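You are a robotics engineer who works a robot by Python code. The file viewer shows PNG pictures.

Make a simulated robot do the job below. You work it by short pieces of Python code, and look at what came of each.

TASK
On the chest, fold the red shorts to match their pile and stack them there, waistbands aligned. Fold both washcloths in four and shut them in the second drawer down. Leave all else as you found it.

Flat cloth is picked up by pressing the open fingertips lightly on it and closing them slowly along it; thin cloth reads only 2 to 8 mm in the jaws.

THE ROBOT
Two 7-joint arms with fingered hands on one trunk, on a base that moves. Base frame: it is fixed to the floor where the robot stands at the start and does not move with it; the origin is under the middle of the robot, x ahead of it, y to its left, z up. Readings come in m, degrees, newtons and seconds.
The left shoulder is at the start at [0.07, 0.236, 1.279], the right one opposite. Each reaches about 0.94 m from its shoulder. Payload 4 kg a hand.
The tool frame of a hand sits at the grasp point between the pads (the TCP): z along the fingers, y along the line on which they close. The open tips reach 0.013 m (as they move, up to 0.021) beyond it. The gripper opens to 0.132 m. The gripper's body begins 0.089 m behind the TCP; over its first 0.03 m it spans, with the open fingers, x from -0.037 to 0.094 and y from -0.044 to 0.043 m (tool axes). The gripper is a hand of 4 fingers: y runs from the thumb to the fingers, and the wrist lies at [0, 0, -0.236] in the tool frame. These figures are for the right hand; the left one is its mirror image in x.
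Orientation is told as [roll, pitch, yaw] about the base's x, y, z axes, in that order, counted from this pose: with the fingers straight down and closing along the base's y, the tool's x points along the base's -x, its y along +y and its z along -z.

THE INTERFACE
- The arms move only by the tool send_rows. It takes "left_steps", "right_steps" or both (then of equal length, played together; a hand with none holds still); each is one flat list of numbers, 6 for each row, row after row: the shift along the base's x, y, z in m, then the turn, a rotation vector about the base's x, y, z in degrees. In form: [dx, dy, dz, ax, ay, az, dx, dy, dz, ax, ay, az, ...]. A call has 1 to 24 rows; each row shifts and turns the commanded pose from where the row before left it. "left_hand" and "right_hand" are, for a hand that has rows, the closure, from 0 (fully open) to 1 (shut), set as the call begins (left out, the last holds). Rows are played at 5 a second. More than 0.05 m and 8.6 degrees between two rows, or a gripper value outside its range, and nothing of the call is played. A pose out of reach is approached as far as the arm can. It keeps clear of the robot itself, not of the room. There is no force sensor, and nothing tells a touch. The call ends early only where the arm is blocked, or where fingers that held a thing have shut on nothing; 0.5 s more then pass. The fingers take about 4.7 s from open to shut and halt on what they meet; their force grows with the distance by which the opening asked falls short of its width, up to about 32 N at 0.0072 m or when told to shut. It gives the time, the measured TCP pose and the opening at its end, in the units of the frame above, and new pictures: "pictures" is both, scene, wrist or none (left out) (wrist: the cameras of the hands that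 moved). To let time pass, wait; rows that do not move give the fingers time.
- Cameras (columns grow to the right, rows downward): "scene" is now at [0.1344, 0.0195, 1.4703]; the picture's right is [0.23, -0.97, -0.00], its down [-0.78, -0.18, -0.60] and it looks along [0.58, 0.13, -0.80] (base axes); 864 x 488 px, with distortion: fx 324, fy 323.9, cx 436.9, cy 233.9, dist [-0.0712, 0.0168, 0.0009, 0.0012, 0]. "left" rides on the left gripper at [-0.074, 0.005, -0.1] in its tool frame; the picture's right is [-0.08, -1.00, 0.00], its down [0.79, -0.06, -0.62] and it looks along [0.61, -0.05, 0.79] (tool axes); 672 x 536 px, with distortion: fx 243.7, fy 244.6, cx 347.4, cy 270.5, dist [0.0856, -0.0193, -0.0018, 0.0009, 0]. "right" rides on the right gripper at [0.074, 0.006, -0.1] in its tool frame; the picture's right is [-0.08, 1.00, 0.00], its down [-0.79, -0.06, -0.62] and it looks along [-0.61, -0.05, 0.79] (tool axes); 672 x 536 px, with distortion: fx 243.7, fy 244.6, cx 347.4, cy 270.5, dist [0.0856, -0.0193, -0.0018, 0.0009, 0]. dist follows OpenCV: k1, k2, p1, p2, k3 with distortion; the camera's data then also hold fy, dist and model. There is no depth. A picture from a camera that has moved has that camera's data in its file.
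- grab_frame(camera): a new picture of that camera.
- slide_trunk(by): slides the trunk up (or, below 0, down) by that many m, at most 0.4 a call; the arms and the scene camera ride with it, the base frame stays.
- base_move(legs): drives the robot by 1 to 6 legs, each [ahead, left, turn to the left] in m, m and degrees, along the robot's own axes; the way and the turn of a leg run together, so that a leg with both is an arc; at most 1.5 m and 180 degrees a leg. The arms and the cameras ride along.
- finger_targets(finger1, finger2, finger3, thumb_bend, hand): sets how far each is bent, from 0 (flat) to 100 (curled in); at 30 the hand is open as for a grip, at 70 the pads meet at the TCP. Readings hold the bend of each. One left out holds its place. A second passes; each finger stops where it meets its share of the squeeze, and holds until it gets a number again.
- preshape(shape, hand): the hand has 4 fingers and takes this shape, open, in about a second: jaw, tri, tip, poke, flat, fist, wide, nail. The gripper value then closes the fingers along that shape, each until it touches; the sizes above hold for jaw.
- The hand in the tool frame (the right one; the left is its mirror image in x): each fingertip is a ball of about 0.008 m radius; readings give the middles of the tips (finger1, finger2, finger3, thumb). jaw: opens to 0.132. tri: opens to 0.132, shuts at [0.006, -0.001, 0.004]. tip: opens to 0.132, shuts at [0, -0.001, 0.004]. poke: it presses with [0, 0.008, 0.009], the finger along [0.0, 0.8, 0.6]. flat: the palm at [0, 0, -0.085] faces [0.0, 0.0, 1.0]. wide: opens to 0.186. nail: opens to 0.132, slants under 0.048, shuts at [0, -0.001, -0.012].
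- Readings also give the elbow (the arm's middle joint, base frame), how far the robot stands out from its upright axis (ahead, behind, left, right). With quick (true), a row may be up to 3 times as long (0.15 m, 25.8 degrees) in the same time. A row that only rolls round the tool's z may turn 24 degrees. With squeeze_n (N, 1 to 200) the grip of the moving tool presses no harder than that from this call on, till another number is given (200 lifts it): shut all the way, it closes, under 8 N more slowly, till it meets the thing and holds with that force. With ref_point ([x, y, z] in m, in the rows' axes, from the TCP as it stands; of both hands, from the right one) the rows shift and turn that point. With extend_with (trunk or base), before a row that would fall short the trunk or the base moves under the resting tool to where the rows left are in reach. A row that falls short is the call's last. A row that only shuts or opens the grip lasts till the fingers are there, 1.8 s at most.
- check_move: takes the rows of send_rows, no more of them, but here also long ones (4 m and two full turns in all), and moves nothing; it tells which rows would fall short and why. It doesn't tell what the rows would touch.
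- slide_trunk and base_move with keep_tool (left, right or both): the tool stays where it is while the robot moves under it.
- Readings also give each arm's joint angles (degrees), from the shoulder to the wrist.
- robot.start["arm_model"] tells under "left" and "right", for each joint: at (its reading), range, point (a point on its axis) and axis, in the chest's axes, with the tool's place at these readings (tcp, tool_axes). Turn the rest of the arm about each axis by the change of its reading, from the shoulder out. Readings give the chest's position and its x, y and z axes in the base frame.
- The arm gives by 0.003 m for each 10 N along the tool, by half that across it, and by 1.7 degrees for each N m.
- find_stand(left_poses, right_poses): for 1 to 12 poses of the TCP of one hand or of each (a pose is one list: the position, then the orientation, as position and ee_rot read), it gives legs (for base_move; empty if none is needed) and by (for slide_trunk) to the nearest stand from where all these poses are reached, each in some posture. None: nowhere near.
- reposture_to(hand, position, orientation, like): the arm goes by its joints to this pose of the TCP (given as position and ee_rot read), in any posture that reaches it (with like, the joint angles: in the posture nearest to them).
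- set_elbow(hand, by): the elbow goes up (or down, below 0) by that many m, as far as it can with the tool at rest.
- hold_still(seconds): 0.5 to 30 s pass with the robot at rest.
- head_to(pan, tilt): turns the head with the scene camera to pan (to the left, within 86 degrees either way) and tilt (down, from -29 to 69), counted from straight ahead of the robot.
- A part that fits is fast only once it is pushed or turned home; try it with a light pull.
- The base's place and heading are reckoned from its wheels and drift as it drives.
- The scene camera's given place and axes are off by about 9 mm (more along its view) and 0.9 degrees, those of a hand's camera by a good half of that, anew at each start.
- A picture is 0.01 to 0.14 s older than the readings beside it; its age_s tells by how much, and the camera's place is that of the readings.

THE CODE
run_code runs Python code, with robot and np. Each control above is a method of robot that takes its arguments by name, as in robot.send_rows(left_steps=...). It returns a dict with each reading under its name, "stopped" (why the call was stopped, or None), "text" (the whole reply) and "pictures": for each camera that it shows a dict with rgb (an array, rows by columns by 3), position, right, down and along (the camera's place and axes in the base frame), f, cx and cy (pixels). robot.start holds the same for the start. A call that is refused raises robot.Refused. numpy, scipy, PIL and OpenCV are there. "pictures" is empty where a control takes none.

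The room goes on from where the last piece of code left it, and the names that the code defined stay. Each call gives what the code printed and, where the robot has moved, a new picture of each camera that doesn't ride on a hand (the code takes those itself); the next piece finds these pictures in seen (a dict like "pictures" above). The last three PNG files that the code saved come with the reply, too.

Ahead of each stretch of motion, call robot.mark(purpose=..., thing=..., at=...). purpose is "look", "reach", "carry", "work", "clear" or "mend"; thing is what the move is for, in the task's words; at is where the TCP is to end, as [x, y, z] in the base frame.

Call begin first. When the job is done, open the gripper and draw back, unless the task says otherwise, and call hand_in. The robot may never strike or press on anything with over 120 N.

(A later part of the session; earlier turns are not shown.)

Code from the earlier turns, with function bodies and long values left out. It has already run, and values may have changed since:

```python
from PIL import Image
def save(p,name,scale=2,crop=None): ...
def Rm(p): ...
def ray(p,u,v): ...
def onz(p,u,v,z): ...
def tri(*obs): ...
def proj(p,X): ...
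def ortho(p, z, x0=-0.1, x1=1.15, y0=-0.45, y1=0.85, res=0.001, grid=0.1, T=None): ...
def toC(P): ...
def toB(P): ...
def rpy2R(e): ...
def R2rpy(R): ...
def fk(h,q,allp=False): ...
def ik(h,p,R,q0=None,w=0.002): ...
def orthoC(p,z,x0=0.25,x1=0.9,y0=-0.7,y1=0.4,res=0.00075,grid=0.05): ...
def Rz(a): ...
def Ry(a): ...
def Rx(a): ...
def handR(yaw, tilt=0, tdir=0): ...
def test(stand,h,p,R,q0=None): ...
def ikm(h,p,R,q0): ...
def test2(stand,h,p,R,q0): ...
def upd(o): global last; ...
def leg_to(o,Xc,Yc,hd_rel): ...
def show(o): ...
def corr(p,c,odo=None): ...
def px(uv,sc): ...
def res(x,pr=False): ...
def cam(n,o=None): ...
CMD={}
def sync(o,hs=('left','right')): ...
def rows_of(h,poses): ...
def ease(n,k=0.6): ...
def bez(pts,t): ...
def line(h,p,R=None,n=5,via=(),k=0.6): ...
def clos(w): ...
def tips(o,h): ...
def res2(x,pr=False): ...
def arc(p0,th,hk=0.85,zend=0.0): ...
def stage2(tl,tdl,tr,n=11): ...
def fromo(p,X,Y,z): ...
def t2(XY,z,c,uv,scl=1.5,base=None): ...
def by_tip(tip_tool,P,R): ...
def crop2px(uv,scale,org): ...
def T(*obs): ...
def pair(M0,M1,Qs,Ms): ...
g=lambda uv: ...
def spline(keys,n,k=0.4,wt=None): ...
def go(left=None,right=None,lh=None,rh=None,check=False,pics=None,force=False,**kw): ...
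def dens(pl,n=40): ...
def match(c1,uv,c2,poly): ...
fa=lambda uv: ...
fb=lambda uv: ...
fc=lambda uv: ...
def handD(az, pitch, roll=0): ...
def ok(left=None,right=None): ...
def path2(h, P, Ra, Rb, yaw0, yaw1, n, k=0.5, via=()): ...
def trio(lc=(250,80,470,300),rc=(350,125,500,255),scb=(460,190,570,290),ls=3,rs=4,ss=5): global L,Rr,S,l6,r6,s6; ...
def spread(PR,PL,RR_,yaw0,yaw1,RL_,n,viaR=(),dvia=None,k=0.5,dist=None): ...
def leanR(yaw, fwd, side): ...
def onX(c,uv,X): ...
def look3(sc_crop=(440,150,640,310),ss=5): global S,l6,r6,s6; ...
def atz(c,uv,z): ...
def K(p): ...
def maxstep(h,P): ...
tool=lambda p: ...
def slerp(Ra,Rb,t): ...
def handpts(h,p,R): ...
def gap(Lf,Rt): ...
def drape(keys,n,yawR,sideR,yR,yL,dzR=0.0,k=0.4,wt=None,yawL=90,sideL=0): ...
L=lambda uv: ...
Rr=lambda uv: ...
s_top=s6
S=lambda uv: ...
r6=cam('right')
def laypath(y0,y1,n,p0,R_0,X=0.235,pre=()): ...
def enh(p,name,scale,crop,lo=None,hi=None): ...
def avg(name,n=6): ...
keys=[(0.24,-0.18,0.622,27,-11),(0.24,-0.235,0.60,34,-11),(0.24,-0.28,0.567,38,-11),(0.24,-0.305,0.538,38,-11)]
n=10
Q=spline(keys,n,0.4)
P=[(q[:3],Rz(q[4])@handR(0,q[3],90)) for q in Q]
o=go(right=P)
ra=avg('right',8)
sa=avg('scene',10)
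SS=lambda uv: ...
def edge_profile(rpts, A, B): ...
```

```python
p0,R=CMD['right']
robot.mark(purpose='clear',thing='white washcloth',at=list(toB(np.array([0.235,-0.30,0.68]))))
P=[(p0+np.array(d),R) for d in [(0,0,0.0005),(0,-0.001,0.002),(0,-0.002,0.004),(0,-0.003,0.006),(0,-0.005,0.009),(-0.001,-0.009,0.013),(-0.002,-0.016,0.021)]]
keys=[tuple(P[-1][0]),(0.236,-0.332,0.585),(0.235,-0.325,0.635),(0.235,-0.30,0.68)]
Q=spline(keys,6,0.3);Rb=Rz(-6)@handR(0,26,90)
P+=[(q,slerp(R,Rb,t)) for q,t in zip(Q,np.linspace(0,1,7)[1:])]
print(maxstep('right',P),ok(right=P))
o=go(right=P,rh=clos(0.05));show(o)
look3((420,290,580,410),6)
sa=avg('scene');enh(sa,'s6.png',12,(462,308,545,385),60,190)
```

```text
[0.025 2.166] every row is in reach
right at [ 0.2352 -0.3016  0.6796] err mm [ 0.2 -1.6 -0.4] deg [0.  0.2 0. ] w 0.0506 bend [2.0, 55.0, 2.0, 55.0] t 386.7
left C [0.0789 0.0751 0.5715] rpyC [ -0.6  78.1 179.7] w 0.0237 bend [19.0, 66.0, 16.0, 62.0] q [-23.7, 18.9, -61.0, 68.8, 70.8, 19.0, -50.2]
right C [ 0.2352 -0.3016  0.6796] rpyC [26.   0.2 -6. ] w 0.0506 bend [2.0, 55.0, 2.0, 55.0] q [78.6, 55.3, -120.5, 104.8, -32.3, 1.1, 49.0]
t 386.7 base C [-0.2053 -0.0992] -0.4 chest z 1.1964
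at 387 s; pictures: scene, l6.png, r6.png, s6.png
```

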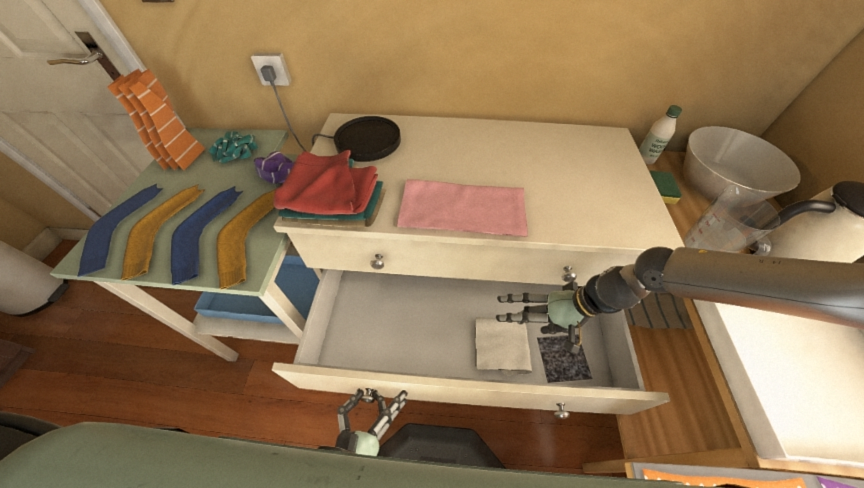

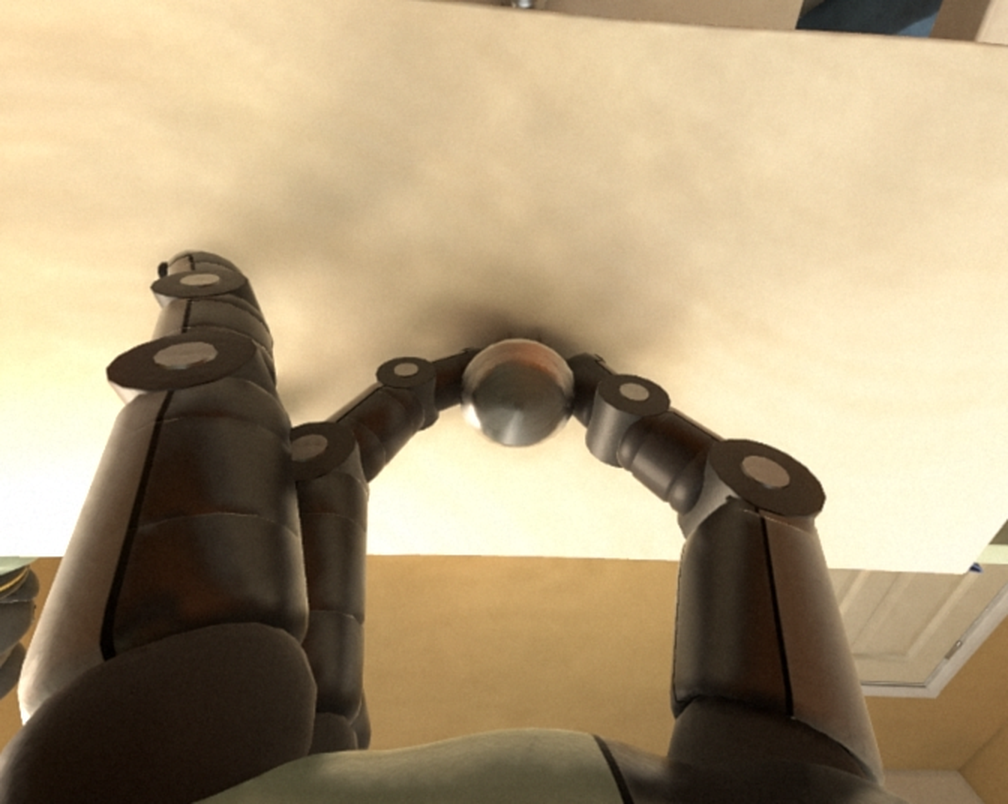

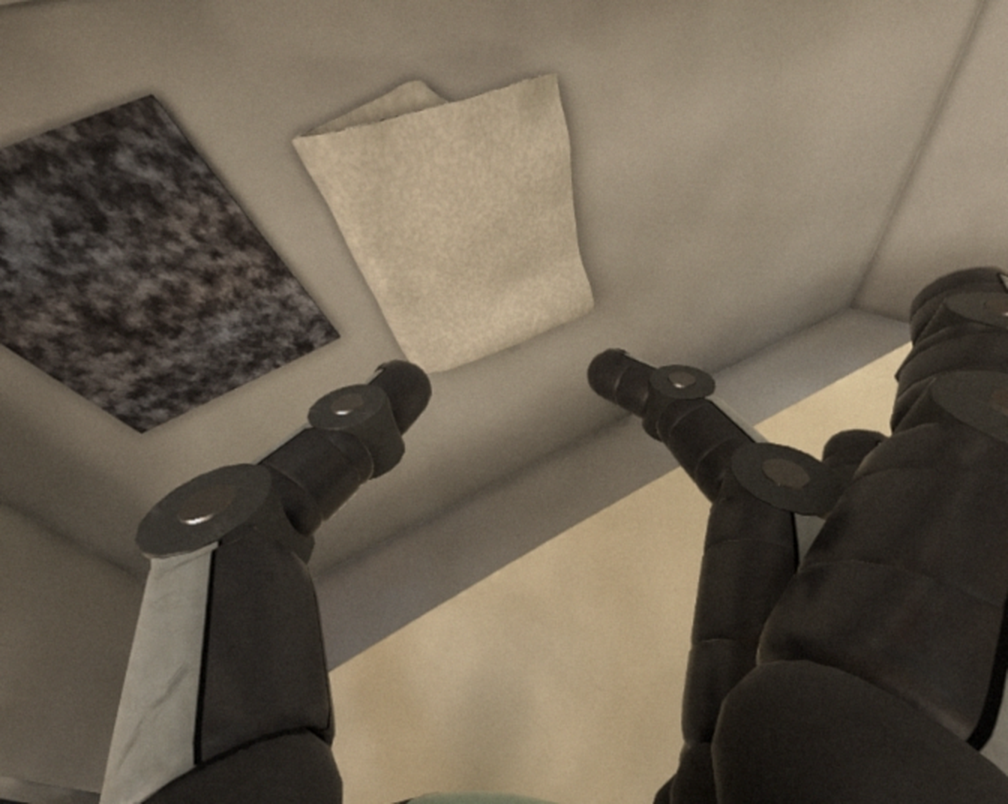

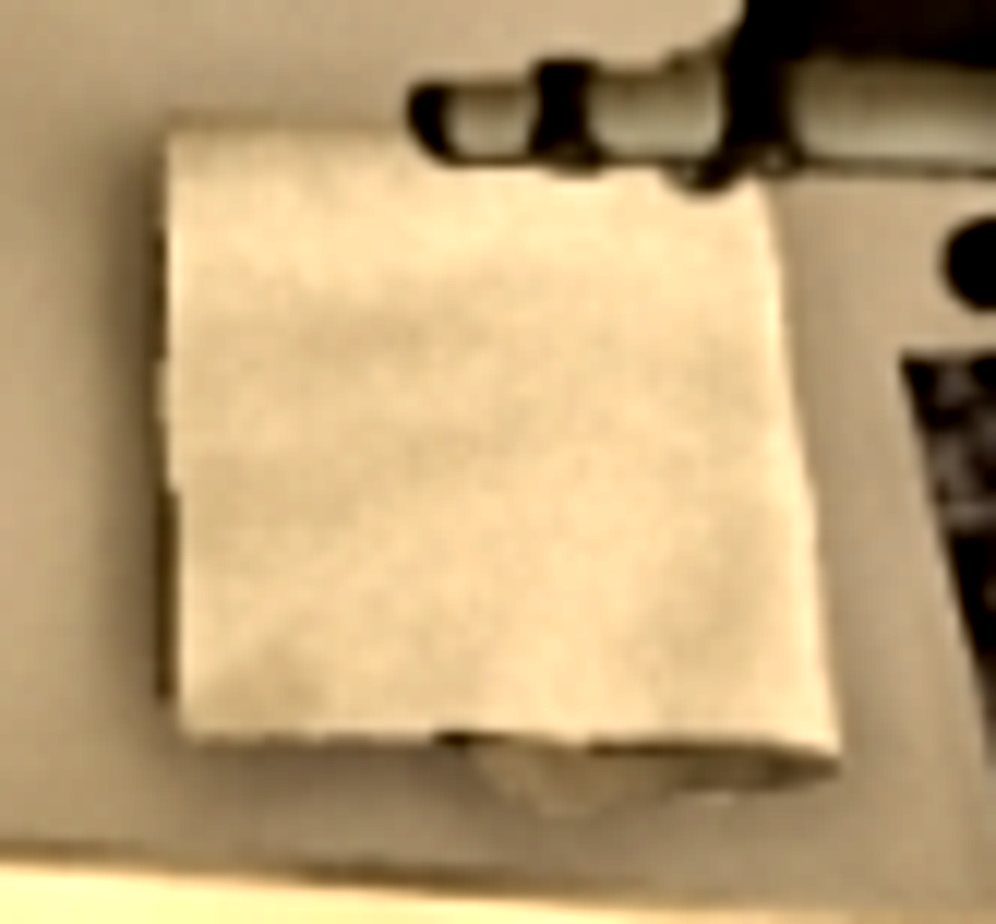

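```python
ra=avg('right',10)
enh(ra,'b.png',4.2,(180,35,415,260),70,175)
im=orthoC(ra,0.52,0.12,0.36,-0.38,-0.13,res=0.00025)
print(type(im))
try:
    im.save('a.png')
except Exception as e:
    Image.fromarray(im).save('a.png')
for uv in [(293,139),(415,82),(423,84),(447,102),(556,75),(594,305)]: print(uv,atz(ra,g(uv),0.514),atz(ra,g(uv),0.524))
```

```text
<class 'PIL.Image.Image'>
(293, 139) [ 0.17  -0.329  0.514] [ 0.17  -0.329  0.524]
(415, 82) [ 0.159 -0.262  0.514] [ 0.16  -0.265  0.524]
(423, 84) [ 0.161 -0.259  0.514] [ 0.161 -0.261  0.524]
(447, 102) [ 0.169 -0.248  0.514] [ 0.169 -0.251  0.524]
(556, 75) [ 0.169 -0.18   0.514] [ 0.169 -0.186  0.524]
(594, 305) [ 0.317 -0.16   0.514] [ 0.311 -0.166  0.524]
at 387 s; pictures: b.png, a.png
```

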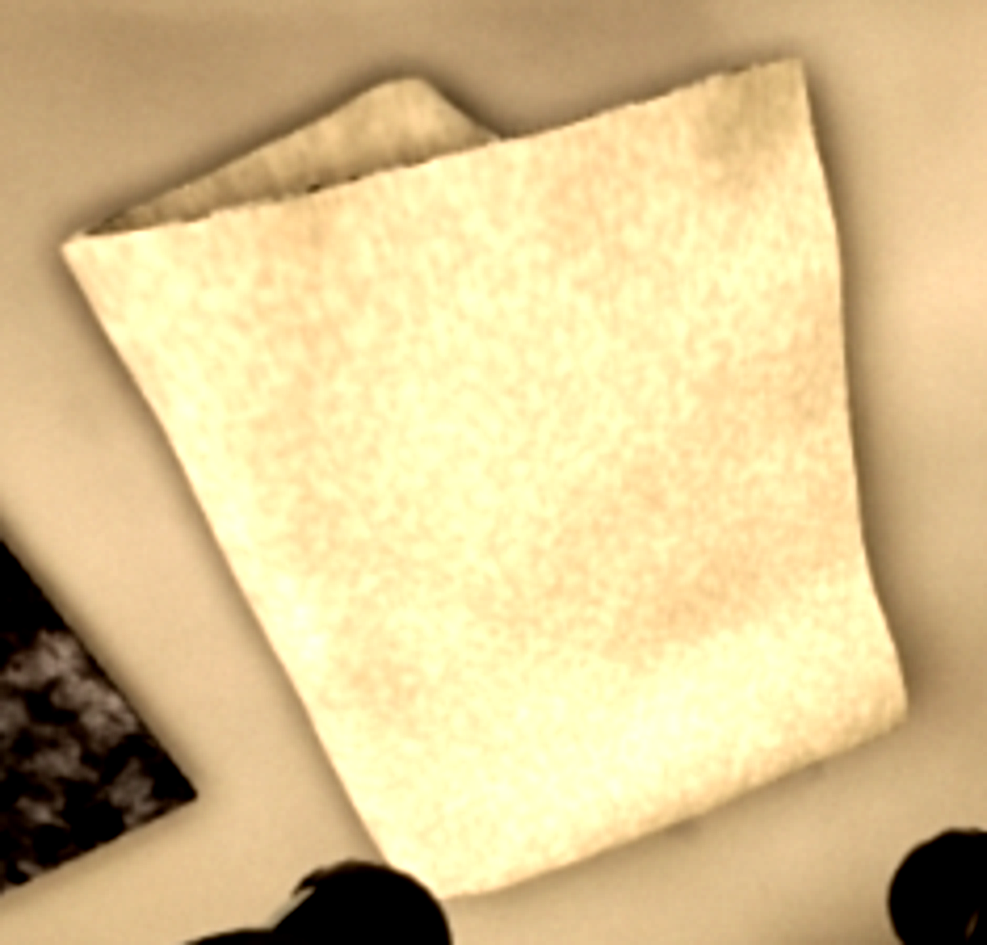

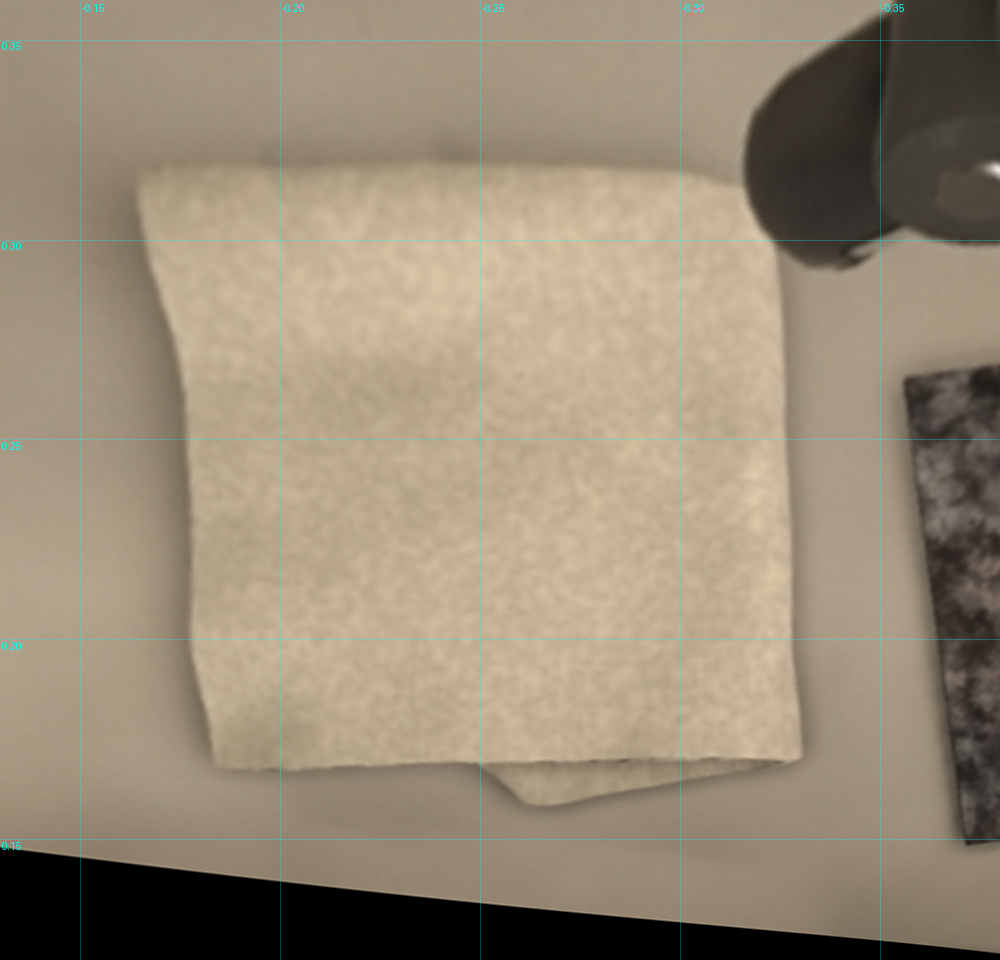

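```python
rA=ra
P=line('right',np.array([0.24,-0.165,0.70]),Rz(0)@handR(0,6,90),n=7,k=0.4)
print(maxstep('right',P),ok(right=P))
robot.mark(purpose='look',thing='white washcloth',at=list(toB(P[-1][0])))
o=go(right=P);show(o)
rB=avg('right',10);sa=avg('scene',10)
enh(rB,'b.png',1.5,(0,0,672,536),30,190)
orthoC(rB,0.52,0.12,0.36,-0.38,-0.13,res=0.00025).save('a.png')
```

```text
[0.024 3.647] every row is in reach
right at [ 0.2402 -0.1652  0.7004] err mm [ 0.2 -0.2  0.4] deg [-0.2  0.  -0.2] w 0.0506 bend [2.0, 55.0, 2.0, 55.0] t 388.7
left C [0.0789 0.0751 0.5714] rpyC [ -0.4  78.1 179.9] w 0.0237 bend [19.0, 66.0, 16.0, 62.0] q [-23.7, 18.8, -61.0, 68.7, 70.9, 19.1, -50.2]
right C [ 0.2402 -0.1652  0.7004] rpyC [ 5.8  0.  -0.2] w 0.0506 bend [2.0, 55.0, 2.0, 55.0] q [83.3, 22.1, -116.2, 101.3, -57.0, -10.3, 76.5]
t 388.7 base C [-0.2054 -0.0993] -0.4 chest z 1.1967
at 389 s; pictures: scene, b.png, a.png
```

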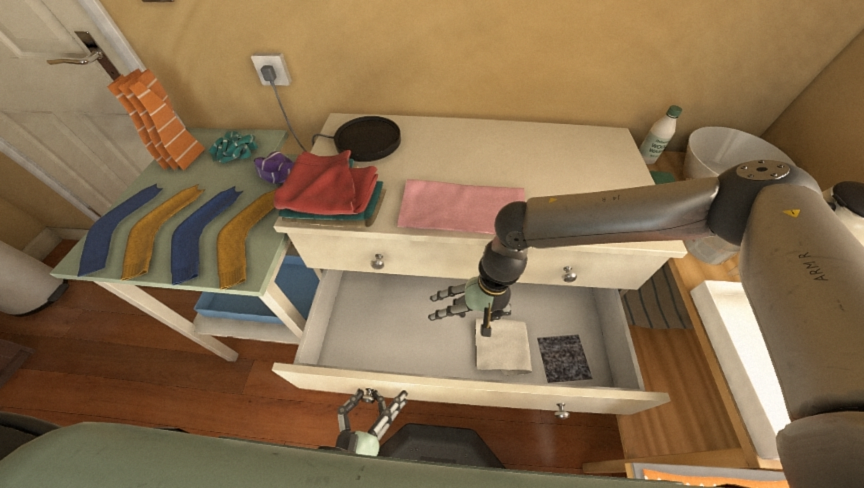

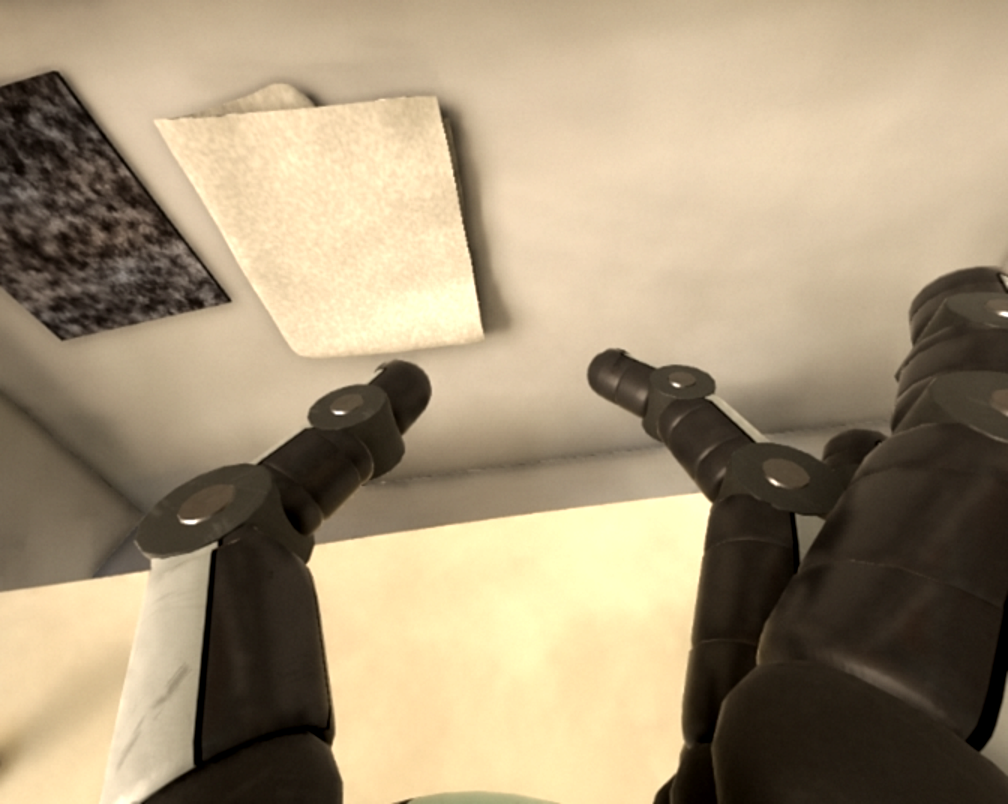

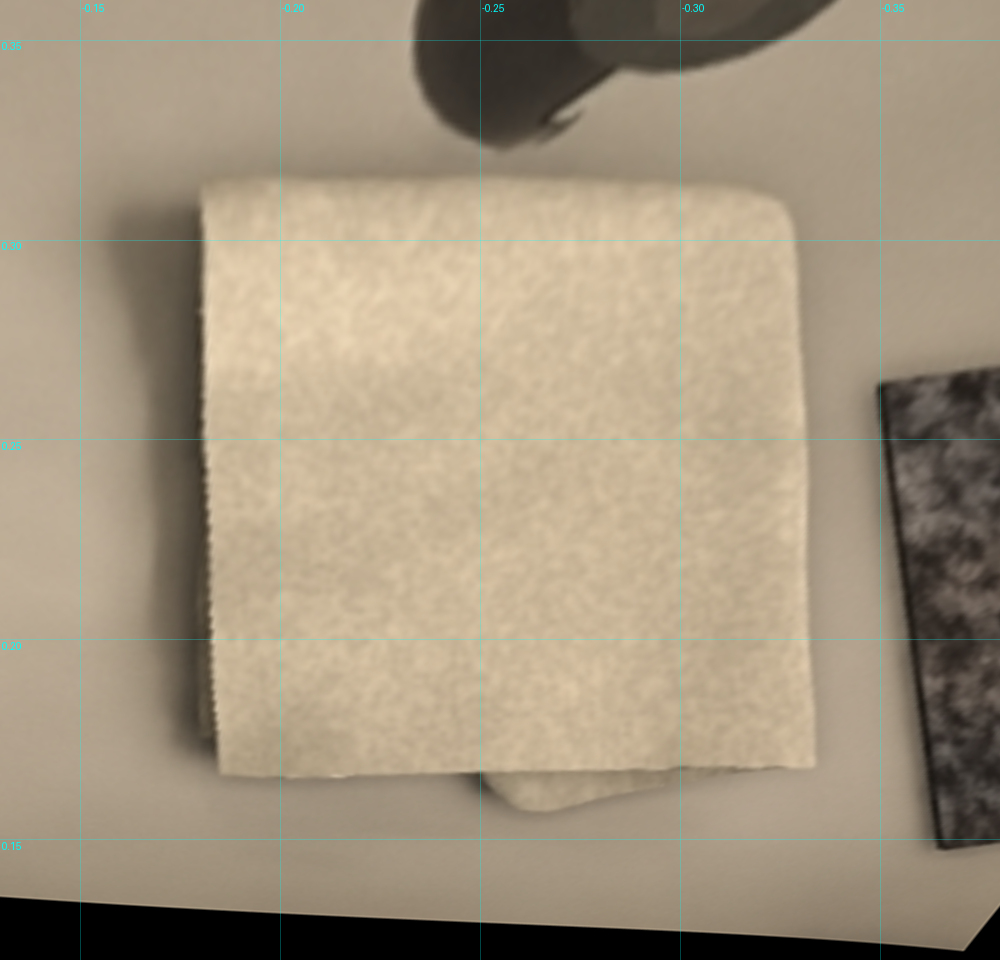

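```python
import cv2
from scipy.ndimage import gaussian_filter, map_coordinates
def projC(p,PC):
    PC=np.asarray(PC,float);sh=PC.shape[:-1]
    o=toB(np.zeros(3));M=np.array([toB(e)-o for e in np.eye(3)]).T
    B=PC.reshape(-1,3)@M.T+o-np.array(p['position'])
    X=np.c_[B@np.array(p['right']),B@np.array(p['down']),B@np.array(p['along'])]
    x=X[:,0]/X[:,2];y=X[:,1]/X[:,2];k1,k2,p1,p2,k3=p['dist'];r2=x*x+y*y;d=1+k1*r2+k2*r2**2+k3*r2**3
    xd=x*d+2*p1*x*y+p2*(r2+2*x*x);yd=y*d+p1*(r2+2*y*y)+2*p2*x*y
    return (xd*p.get('fx',p['f'])+p['cx']).reshape(sh),(yd*p['fy']+p['cy']).reshape(sh)
def hmap(pa,pb,xr,yr,zs,res=0.0006,sig=9,dx=0.0):
    xs=np.arange(xr[1],xr[0],-res);ys=np.arange(yr[1],yr[0],-res);X,Y=np.meshgrid(xs,ys,indexing='ij');out=[]
    for z in zs:
        I=[]
        for p,sx in((pa,0),(pb,dx)):
            u_,v_=projC(p,np.dstack([X+sx,Y,np.full_like(X,z)]));a=map_coordinates(p['rgb'].astype(float).mean(2),[v_,u_],order=3)
            a=gaussian_filter(a,1)-gaussian_filter(a,5);I.append(np.clip(a,-3,3))
        out.append(gaussian_filter(I[0]*I[1],sig)/np.sqrt(gaussian_filter(I[0]**2,sig)*gaussian_filter(I[1]**2,sig)+1e-9))
    out=np.array(out);return xs,ys,np.array(zs)[out.argmax(0)],out.max(0)
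print(rA.keys())
zs=np.arange(0.495,0.555,0.001)
best=None
for dx in (-0.003,-0.002,-0.001,0):
    xs,ys,H,Cc=hmap(rA,rB,(0.14,0.33),(-0.45,-0.16),zs,dx=dx)
    m=Cc[40:260,50:260].mean();print(dx,m)
    if best is None or m>best[0]:best=(m,H,Cc)
m,H,Cc=best
np.set_printoptions(linewidth=250)
print('     ',np.round(ys[25:480:17]*1000).astype(int))
for i in range(25,len(xs),17): print(round(xs[i],3),np.where(Cc[i,25:480:17]>0.45,np.round((H[i,25:480:17]-0.5)*1000),-99).astype(int))
v=np.clip((H-0.505)/0.035,0,1);im=cv2.applyColorMap((v*255).astype(np.uint8),cv2.COLORMAP_TURBO)[...,::-1].copy();im[Cc<0.4]=0
Image.fromarray(im).resize((im.shape[1]*2,im.shape[0]*2)).save('a.png')
```

```text
dict_keys(['position', 'right', 'down', 'along', 'f', 'cx', 'cy', 'fy', 'dist', 'model', 'age_s', 'rgb', 'raw'])
-0.003 0.46549777719361923
-0.002 0.7819832752699406
-0.001 0.7165486125383167
0 0.3697141592499484
      [-175 -185 -195 -206 -216 -226 -236 -246 -257 -267 -277 -287 -297 -308 -318 -328 -338 -348 -359 -369 -379 -389 -399 -410 -420 -430 -440]
0.315 [ 41  39  38  33  33  31  31 -99 -99  35  38  39  39  14 -99 -99 -99 -99 -99 -99 -99 -99 -99 -99 -99 -99 -99]
0.305 [ 42  42  42  41  40  40  40  40  40  40  40  40  39  37  34  32 -99 -99 -99 -99 -99 -99 -99 -99  -5  -5  -5]
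0.295 [ 42  42  42  41  40  40  40  39  40  40  39  39  38  37  35 -99 -99 -99 -99  -5  -5  -5  -5   2   8   7  10]
0.284 [ 39  38  38  38  37  37  36  35  35  35  36  36  36  36  28  28 -99 -99   9   9  10  10  10  10  10  10  10]
0.274 [33 33 33 31 31 30 30 29 29 29 30 32 34 34 29 28 27  9  9 11 10 10 10 10 10 10 10]
0.264 [29 29 29 29 29 29 29 28 28 28 28 29 31 33 31 28 28  8  8 10 10 10 10 10 10 10 10]
0.254 [ 26  27  28  28  29  29  29  28  28  27  27  28  30  32  32  29 -99   8   8  10  10  10  10  10  10  10  10]
0.244 [27 27 29 29 29 29 29 29 28 28 27 28 29 32 32 29 29 10 10 10 10 10 10 10 10 10  9]
0.233 [26 27 28 29 30 30 30 29 29 28 28 28 29 30 32 28 28  9  9 10 10 10 10 10 10 10 10]
0.223 [26 27 29 30 31 32 32 31 30 29 29 28 29 30 31 27 27  9  8 10 10 10 10 10 10 10  9]
0.213 [26 27 30 31 32 33 33 33 32 31 30 29 29 31 31 27 27 10  8  9 10 10 10 10 10  9  9]
0.203 [26 28 30 32 33 34 34 34 33 32 31 30 31 32 33 27 27 11  8  9 10 10 10 10 10  9  9]
0.193 [ 24  26  29  31  33  34  35  35  35  34  32  32  33  35  34  28  27  11  10  10  10  10  10  10  10   9 -99]
0.182 [ 20  24  27  30  33  34  35  36  36  35  34  34  35  36  36  27  27  11  10  10  10  10  10  10   9 -99 -99]
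0.172 [ 21  22  26  30  33  34  35  36  19  20  34  34  36  19   5  26  26  11   9  10  10  10  10   9 -99 -99 -99]
0.162 [ 22  22  22  21  27  26  21  16  18  18  14   9   6   3   1   4 -99 -99   8   9  10  10   9 -99 -99 -99 -99]
0.152 [ -5   3  10  16  26  32   8  16  18  16  13   9   5  -1  -2  -2 -99   7   8  10  10   9   1 -99 -99 -99 -99]
0.142 [ 29  32  39  45  55  29  33  38  11  51   7  28  55 -99 -99 -99  10   8   8   9   8   2  -5 -99 -99 -99 -99]
at 389 s; pictures: a.png
```

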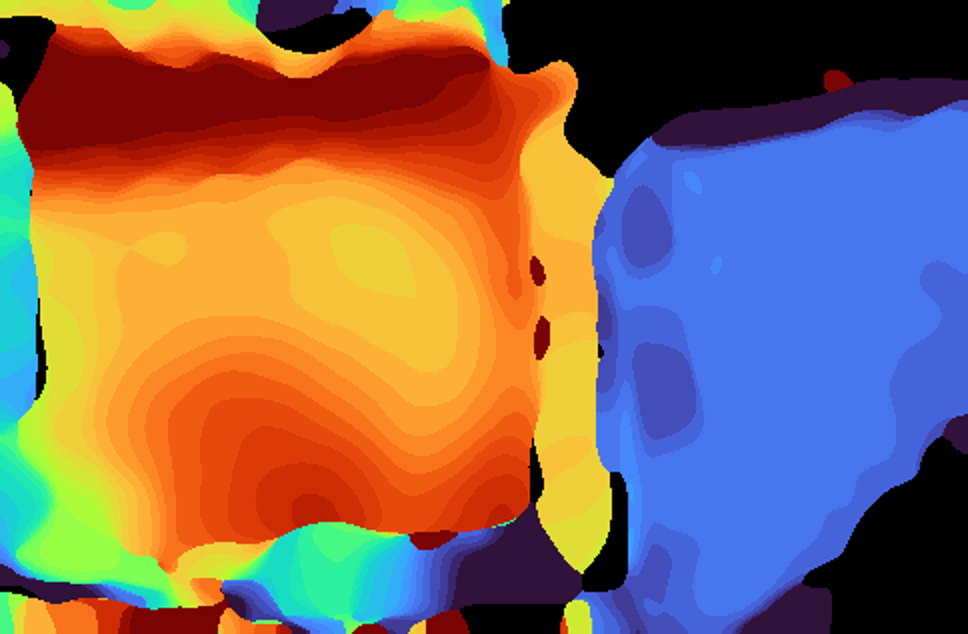

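```python
st=robot.start['pictures']['scene']
print(st.keys())
orthoC(st,0.857,0.3,0.8,-0.62,0.1,res=0.00075).save('a.png')
enh(rB,'b.png',4.5,(95,45,340,245),40,190)
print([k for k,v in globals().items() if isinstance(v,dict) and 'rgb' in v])
```

```text
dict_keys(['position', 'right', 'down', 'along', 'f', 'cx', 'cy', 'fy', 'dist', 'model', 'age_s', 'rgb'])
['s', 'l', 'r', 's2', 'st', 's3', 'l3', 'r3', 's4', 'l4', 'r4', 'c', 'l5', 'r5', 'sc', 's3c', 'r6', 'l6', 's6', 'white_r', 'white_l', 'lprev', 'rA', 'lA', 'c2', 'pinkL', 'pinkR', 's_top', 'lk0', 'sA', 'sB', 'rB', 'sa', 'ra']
at 389 s; pictures: a.png, b.png
```

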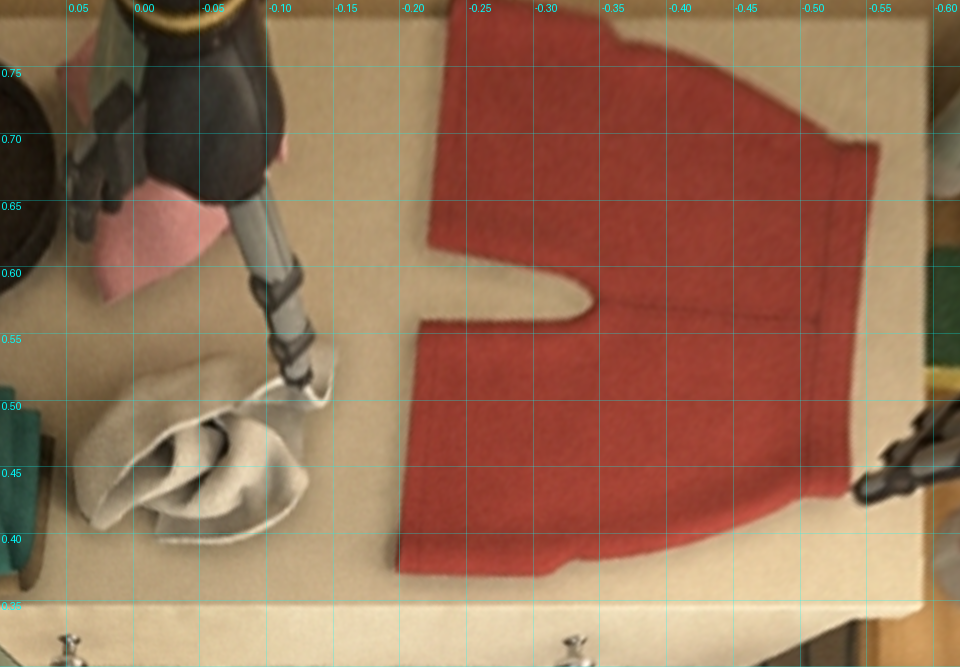

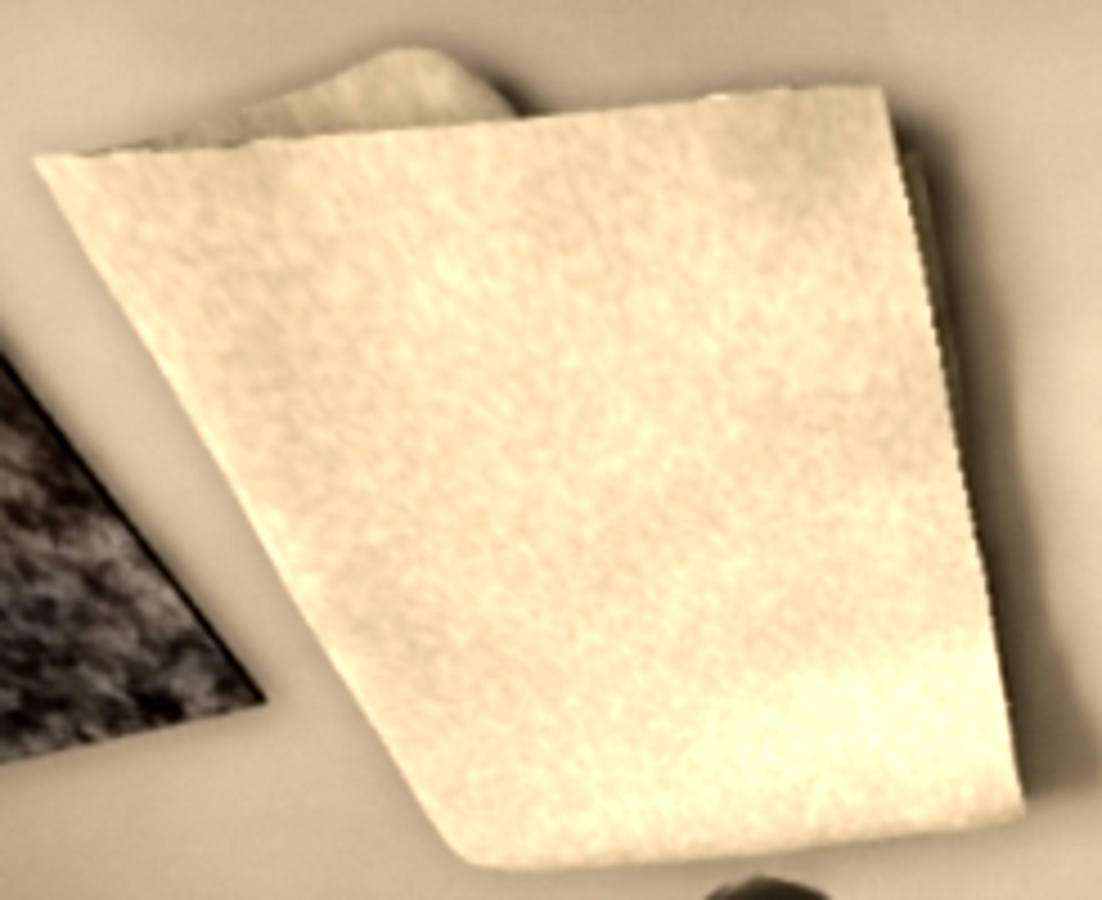

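```python
ims=[]
for k in ['s_top','sA','sB','c2','sc','c']:
    p=globals()[k]
    try:
        im=orthoC(p,0.86,0.3,0.8,-0.62,0.1,res=0.0015);ims.append(im)
    except Exception as e: print(k,e)
W,Hh=ims[0].size
sheet=Image.new('RGB',(W*2,Hh*3))
for i,im in enumerate(ims): sheet.paste(im,((i%2)*W,(i//2)*Hh))
sheet.save('a.png')
```

```text
at 389 s; pictures: a.png
```

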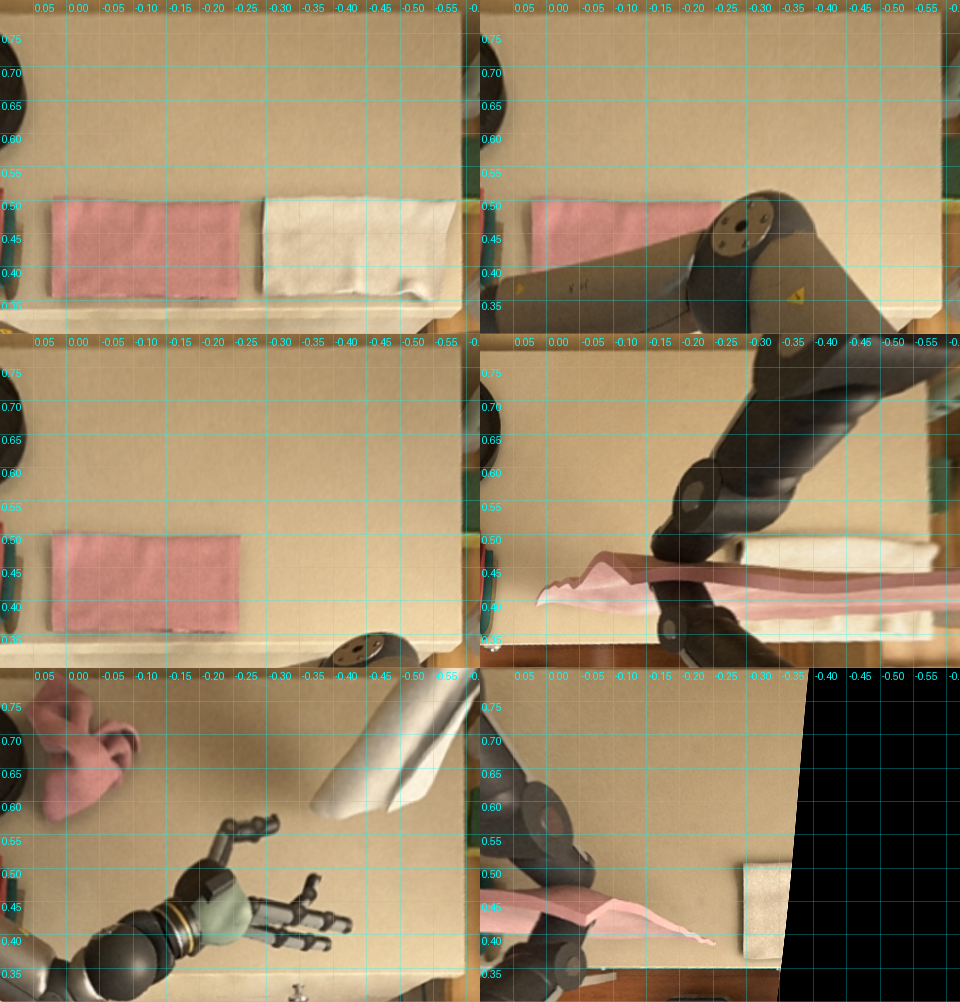

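```python
orthoC(s_top,0.864,0.32,0.54,-0.61,-0.27,res=0.00035).save('a.png')
ims=[]
for k in ['white_r','white_l','lprev','lA','pinkL','pinkR']:
    ims.append(Image.fromarray(globals()[k]['rgb']).resize((448,357)))
sheet=Image.new('RGB',(448*3,357*2))
for i,im in enumerate(ims): sheet.paste(im,((i%3)*448,(i//3)*357))
sheet.save('b.png')
```

```text
at 389 s; pictures: a.png, b.png
```

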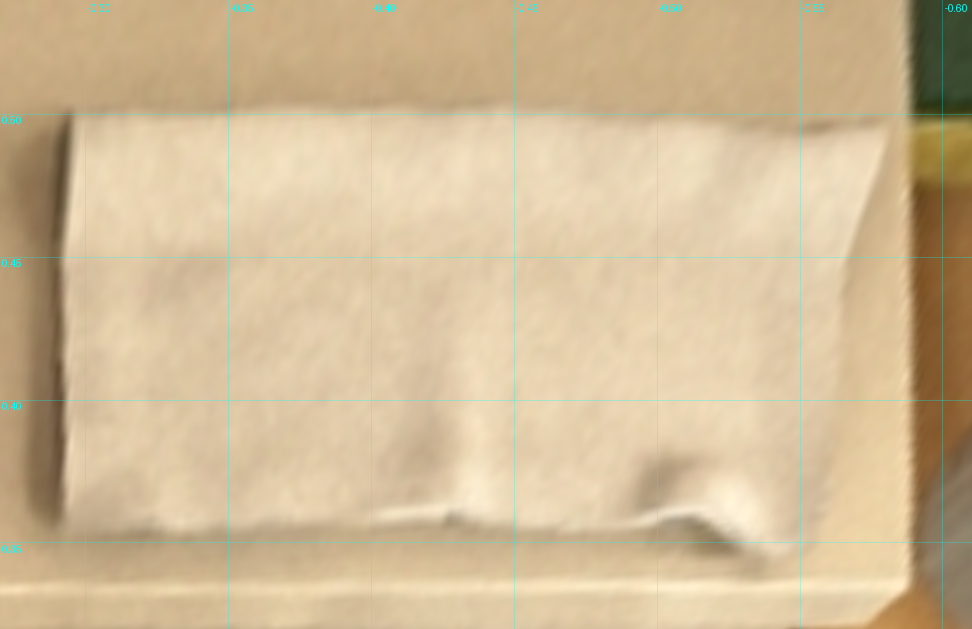

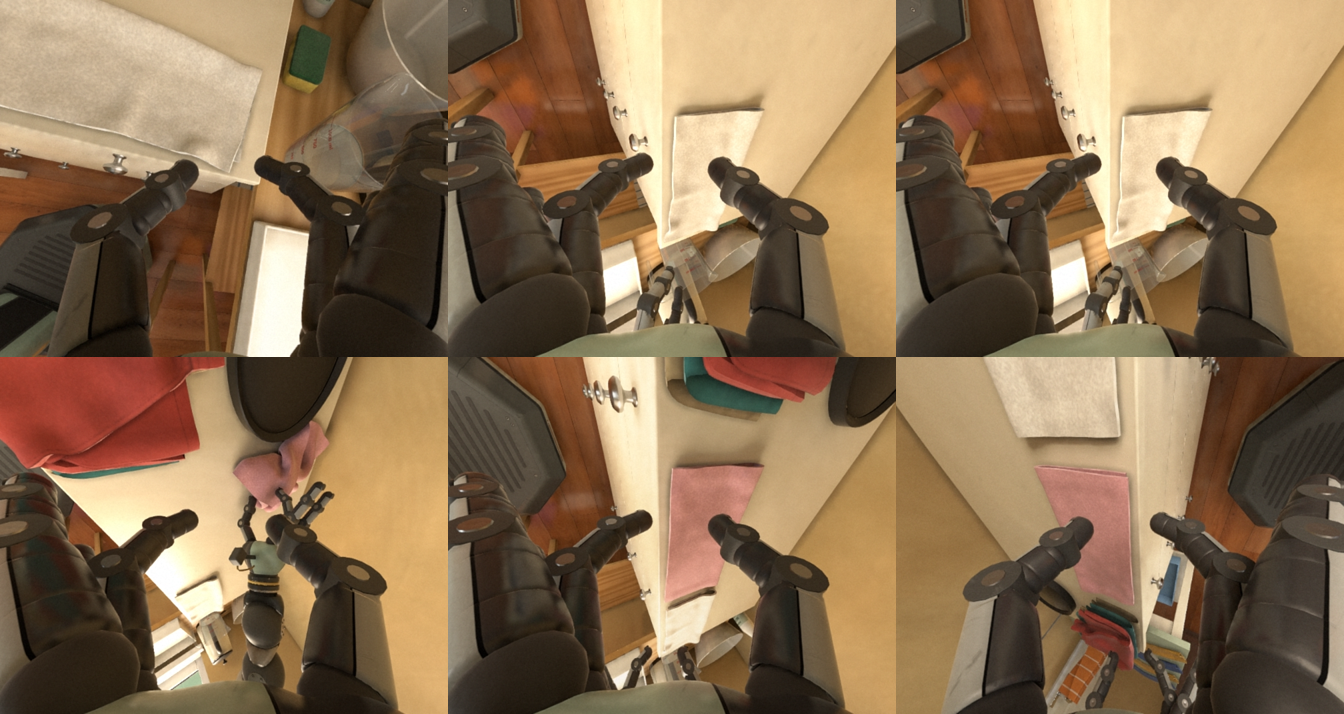

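```python
print(tips(last,'right'))
Rw=handR(0,14,90)
Ph=line('right',np.array([0.229,-0.322,0.545]),Rw,n=8,k=0.5)
print(ok(right=Ph))
for end,lean in [((0.235,0.12,0.54),0),((0.235,0.08,0.54),0),((0.235,0.04,0.54),0),((0.235,0.04,0.54),-8),((0.235,0.0,0.54),-8)]:
    Rr=handR(0,abs(lean),90 if lean>0 else -90)
    P=[(np.array([0.229,-0.30,0.69]),handR(0,0,90)),(np.array([0.235,-0.1,0.64]),Rr),(np.array(end),Rr)]
    print(end,lean,robot.check_move(right_steps=rows_of('right',P))['text'][:400])
```

```text
[[ 0.2169 -0.0641  0.7227]
 [ 0.2404 -0.1317  0.6985]
 [ 0.2639 -0.0654  0.7226]
 [ 0.2398 -0.2     0.694 ]]
every row is in reach
(0.235, 0.12, 0.54) 0 right hand would fall short: row 3 (row 3: the arm would meet the robot's body; short by 0.094 m and 0.0 degrees; no clear posture reaches the last pose from here; it does with the base 0.071 m ahead and 0.071 to the left and the trunk moved by -0.15; it does with the tool turned by [30.0, -1.0, 0.0] degrees about the base axes; with extend_with the robot looks for a place from which the rows are 
(0.235, 0.08, 0.54) 0 right hand would fall short: row 3 (row 3: the arm would meet the robot's body; short by 0.058 m and 0.0 degrees; the last pose is in reach with the trunk moved by -0.15 m; with extend_with the robot looks for a place from which the rows are in reach)
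right fingertips at the last pose, as now bent (base frame): [[0.032, 0.277, 0.552], [0.095, 0.243, 0.535], [0.065, 0.309, 0.553], [0.142, 0.193, 0.
(0.235, 0.04, 0.54) 0 right hand would fall short: row 3 (row 3: the arm would meet the robot's body; short by 0.024 m and 0.0 degrees; the last pose is in reach with the trunk moved by -0.05 m; with extend_with the robot looks for a place from which the rows are in reach)
right fingertips at the last pose, as now bent (base frame): [[0.059, 0.248, 0.552], [0.123, 0.213, 0.535], [0.093, 0.28, 0.553], [0.169, 0.164, 0.5
(0.235, 0.04, 0.54) -8 right hand would fall short: row 3 (row 3: the arm would meet the robot's body; short by 0.065 m and 0.0 degrees; the last pose is in reach with the trunk moved by -0.2 m; with extend_with the robot looks for a place from which the rows are in reach)
right fingertips at the last pose, as now bent (base frame): [[0.058, 0.249, 0.538], [0.123, 0.213, 0.53], [0.092, 0.28, 0.539], [0.169, 0.164, 0.542
(0.235, 0.0, 0.54) -8 right hand would fall short: row 3 (row 3: the arm would meet the robot's body; short by 0.031 m and 0.0 degrees; the last pose is in reach with the trunk moved by -0.1 m; with extend_with the robot looks for a place from which the rows are in reach)
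right fingertips at the last pose, as now bent (base frame): [[0.086, 0.219, 0.538], [0.151, 0.183, 0.53], [0.119, 0.251, 0.539], [0.196, 0.134, 0.54
at 389 s; pictures: scene
```

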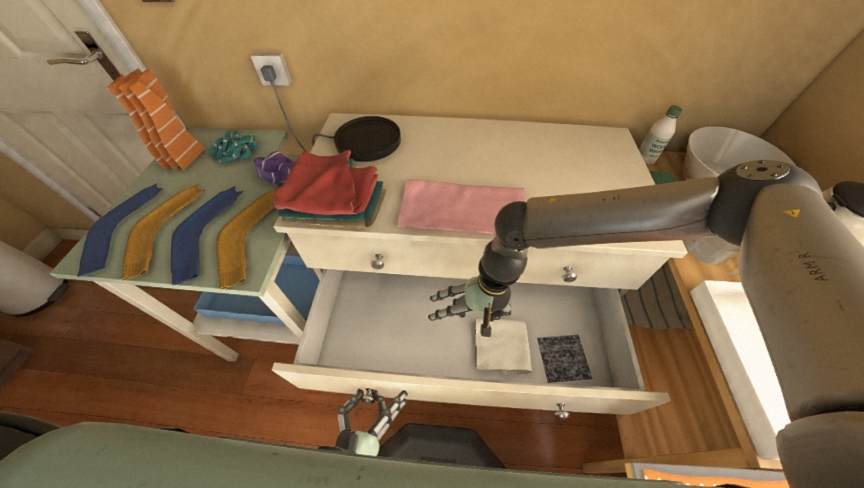

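```python
import re
for end,lean in [((0.235,0.0,0.542),0),((0.235,0.04,0.542),6),((0.235,0.08,0.542),6),((0.235,0.10,0.542),6),((0.235,0.08,0.542),12),((0.235,0.12,0.542),12),((0.225,0.10,0.542),0),((0.225,0.12,0.542),6)]:
    for yaw in (0,10):
        Rr=Rz(yaw)@handR(0,abs(lean),90 if lean>0 else -90)
        P=[(np.array([0.229,-0.30,0.69]),handR(0,0,90)),(np.array([0.235,-0.1,0.64]),Rr),(np.array(end),Rr)]
        t=robot.check_move(right_steps=rows_of('right',P))['text'].split('\n')[0]
        print(end,lean,yaw,t.replace('right hand would fall short: row 3 (row 3:','')[:190])
print(robot.find_stand.__doc__)
print({k:v for k,v in last.items() if 'elbow' in k or 'stand' in k or 'trunk' in k or 'chest' in k})
```

```text
(0.235, 0.0, 0.542) 0 0 every row is in reach
(0.235, 0.0, 0.542) 0 10 every row is in reach
(0.235, 0.04, 0.542) 6 0 every row is in reach
(0.235, 0.04, 0.542) 6 10 every row is in reach
(0.235, 0.08, 0.542) 6 0  the arm would meet the robot's body; short by 0.029 m and 0.0 degrees; the last pose is in reach with the trunk moved by -0.1 m; with extend_with the robot looks for a place from which the 
(0.235, 0.08, 0.542) 6 10  the arm would meet the robot's body; short by 0.033 m and 0.0 degrees; the last pose is in reach with the trunk moved by -0.1 m; with extend_with the robot looks for a place from which the 
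(0.235, 0.1, 0.542) 6 0  the arm would meet the robot's body; short by 0.047 m and 0.0 degrees; the last pose is in reach with the trunk moved by -0.15 m; with extend_with the robot looks for a place from which the
(0.235, 0.1, 0.542) 6 10  the arm would meet the robot's body; short by 0.05 m and 0.0 degrees; the last pose is in reach with the trunk moved by -0.15 m; with extend_with the robot looks for a place from which the 
(0.235, 0.08, 0.542) 12 0  the arm would meet the robot's body; short by 0.005 m and 0.0 degrees; the last pose is in reach with the trunk moved by -0.05 m; with extend_with the robot looks for a place from which the
(0.235, 0.08, 0.542) 12 10  the arm would meet the robot's body; short by 0.012 m and 0.0 degrees; the last pose is in reach with the trunk moved by -0.05 m; with extend_with the robot looks for a place from which the
(0.235, 0.12, 0.542) 12 0  the arm would meet the robot's body; short by 0.039 m and 0.0 degrees; the last pose is in reach with the trunk moved by -0.1 m; with extend_with the robot looks for a place from which the 
(0.235, 0.12, 0.542) 12 10  the arm would meet the robot's body; short by 0.045 m and 0.0 degrees; the last pose is in reach with the trunk moved by -0.1 m; with extend_with the robot looks for a place from which the 
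(0.225, 0.1, 0.542) 0 0  the arm would meet the robot's body; short by 0.073 m and 0.0 degrees; the last pose is in reach with the trunk moved by -0.25 m; with extend_with the robot looks for a place from which the
(0.225, 0.1, 0.542) 0 10  the arm would meet the robot's body; short by 0.073 m and 0.0 degrees; the last pose is in reach with the trunk moved by -0.25 m; with extend_with the robot looks for a place from which the
(0.225, 0.12, 0.542) 6 0  the arm would meet the robot's body; short by 0.062 m and 0.0 degrees; the last pose is in reach with the trunk moved by -0.2 m; with extend_with the robot looks for a place from which the 
(0.225, 0.12, 0.542) 6 10  the arm would meet the robot's body; short by 0.065 m and 0.0 degrees; the last pose is in reach with the trunk moved by -0.2 m; with extend_with the robot looks for a place from which the 
None
{'left_elbow': [-0.3371, -0.01, 0.8821], 'right_elbow': [0.443, -0.193, 1.145], 'trunk travel left (down, up)': [-0.676, 0.264], 'stands out': [0.51, 0.29, 0.4, 0.41], 'chest position': [-0.0791, -0.2102, 1.1967], 'chest axes': [[0.736, 0.677, -0.0021], [-0.677, 0.736, -0.0001], [0.0014, 0.0015, 1.0]]}
at 389 s; pictures: scene
```

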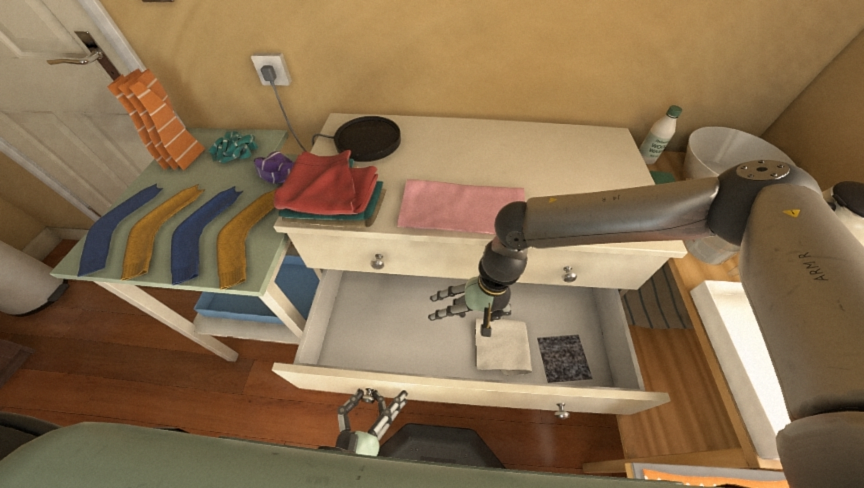

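```python
Rw=handR(0,14,90)
Pg=np.array([0.229,-0.3195,0.5245])
Ph=line('right',Pg+[0,-0.002,0.026],Rw,n=9,via=[np.array([0.232,-0.30,0.64])],k=0.5)
print(maxstep('right',Ph),ok(right=Ph))
robot.mark(purpose='mend',thing='white washcloth',at=list(toB(Pg)))
o=go(right=Ph,rh=clos(0.026));show(o);print(tips(o,'right'))
rC=avg('right',6);save(rC,'r6.png',1.5)
zs=np.arange(0.495,0.555,0.001)
a=orthoC(rC,0.526,0.15,0.33,-0.39,-0.23,res=0.0003);b=orthoC(rB,0.526,0.15,0.33,-0.39,-0.23,res=0.0003)
sheet=Image.new('RGB',(a.width*2,a.height));sheet.paste(a,(0,0));sheet.paste(b,(a.width,0));sheet.save('a.png')
```

```text
[0.032 1.139] every row is in reach
right at [ 0.2291 -0.3226  0.5501] err mm [ 0.1 -1.1 -0.4] deg [-0.1  0.4 -0.1] w 0.0258 bend [2.0, 62.0, 2.0, 62.0] t 390.8
left C [0.0789 0.0751 0.5715] rpyC [ -0.6  78.  179.7] w 0.0237 bend [19.0, 66.0, 16.0, 62.0] q [-23.7, 18.9, -61.0, 68.8, 70.8, 19.0, -50.2]
right C [ 0.2291 -0.3226  0.5501] rpyC [13.9  0.4 -0.1] w 0.0258 bend [2.0, 62.0, 2.0, 62.0] q [66.1, 40.7, -121.8, 85.3, -31.9, -3.9, 41.8]
t 390.8 base C [-0.2054 -0.0993] -0.4 chest z 1.1966
[[ 0.2069 -0.2281  0.5838]
 [ 0.2298 -0.3016  0.55  ]
 [ 0.2532 -0.2278  0.5837]
 [ 0.2286 -0.3426  0.5422]]
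at 391 s; pictures: scene, r6.png, a.png
```

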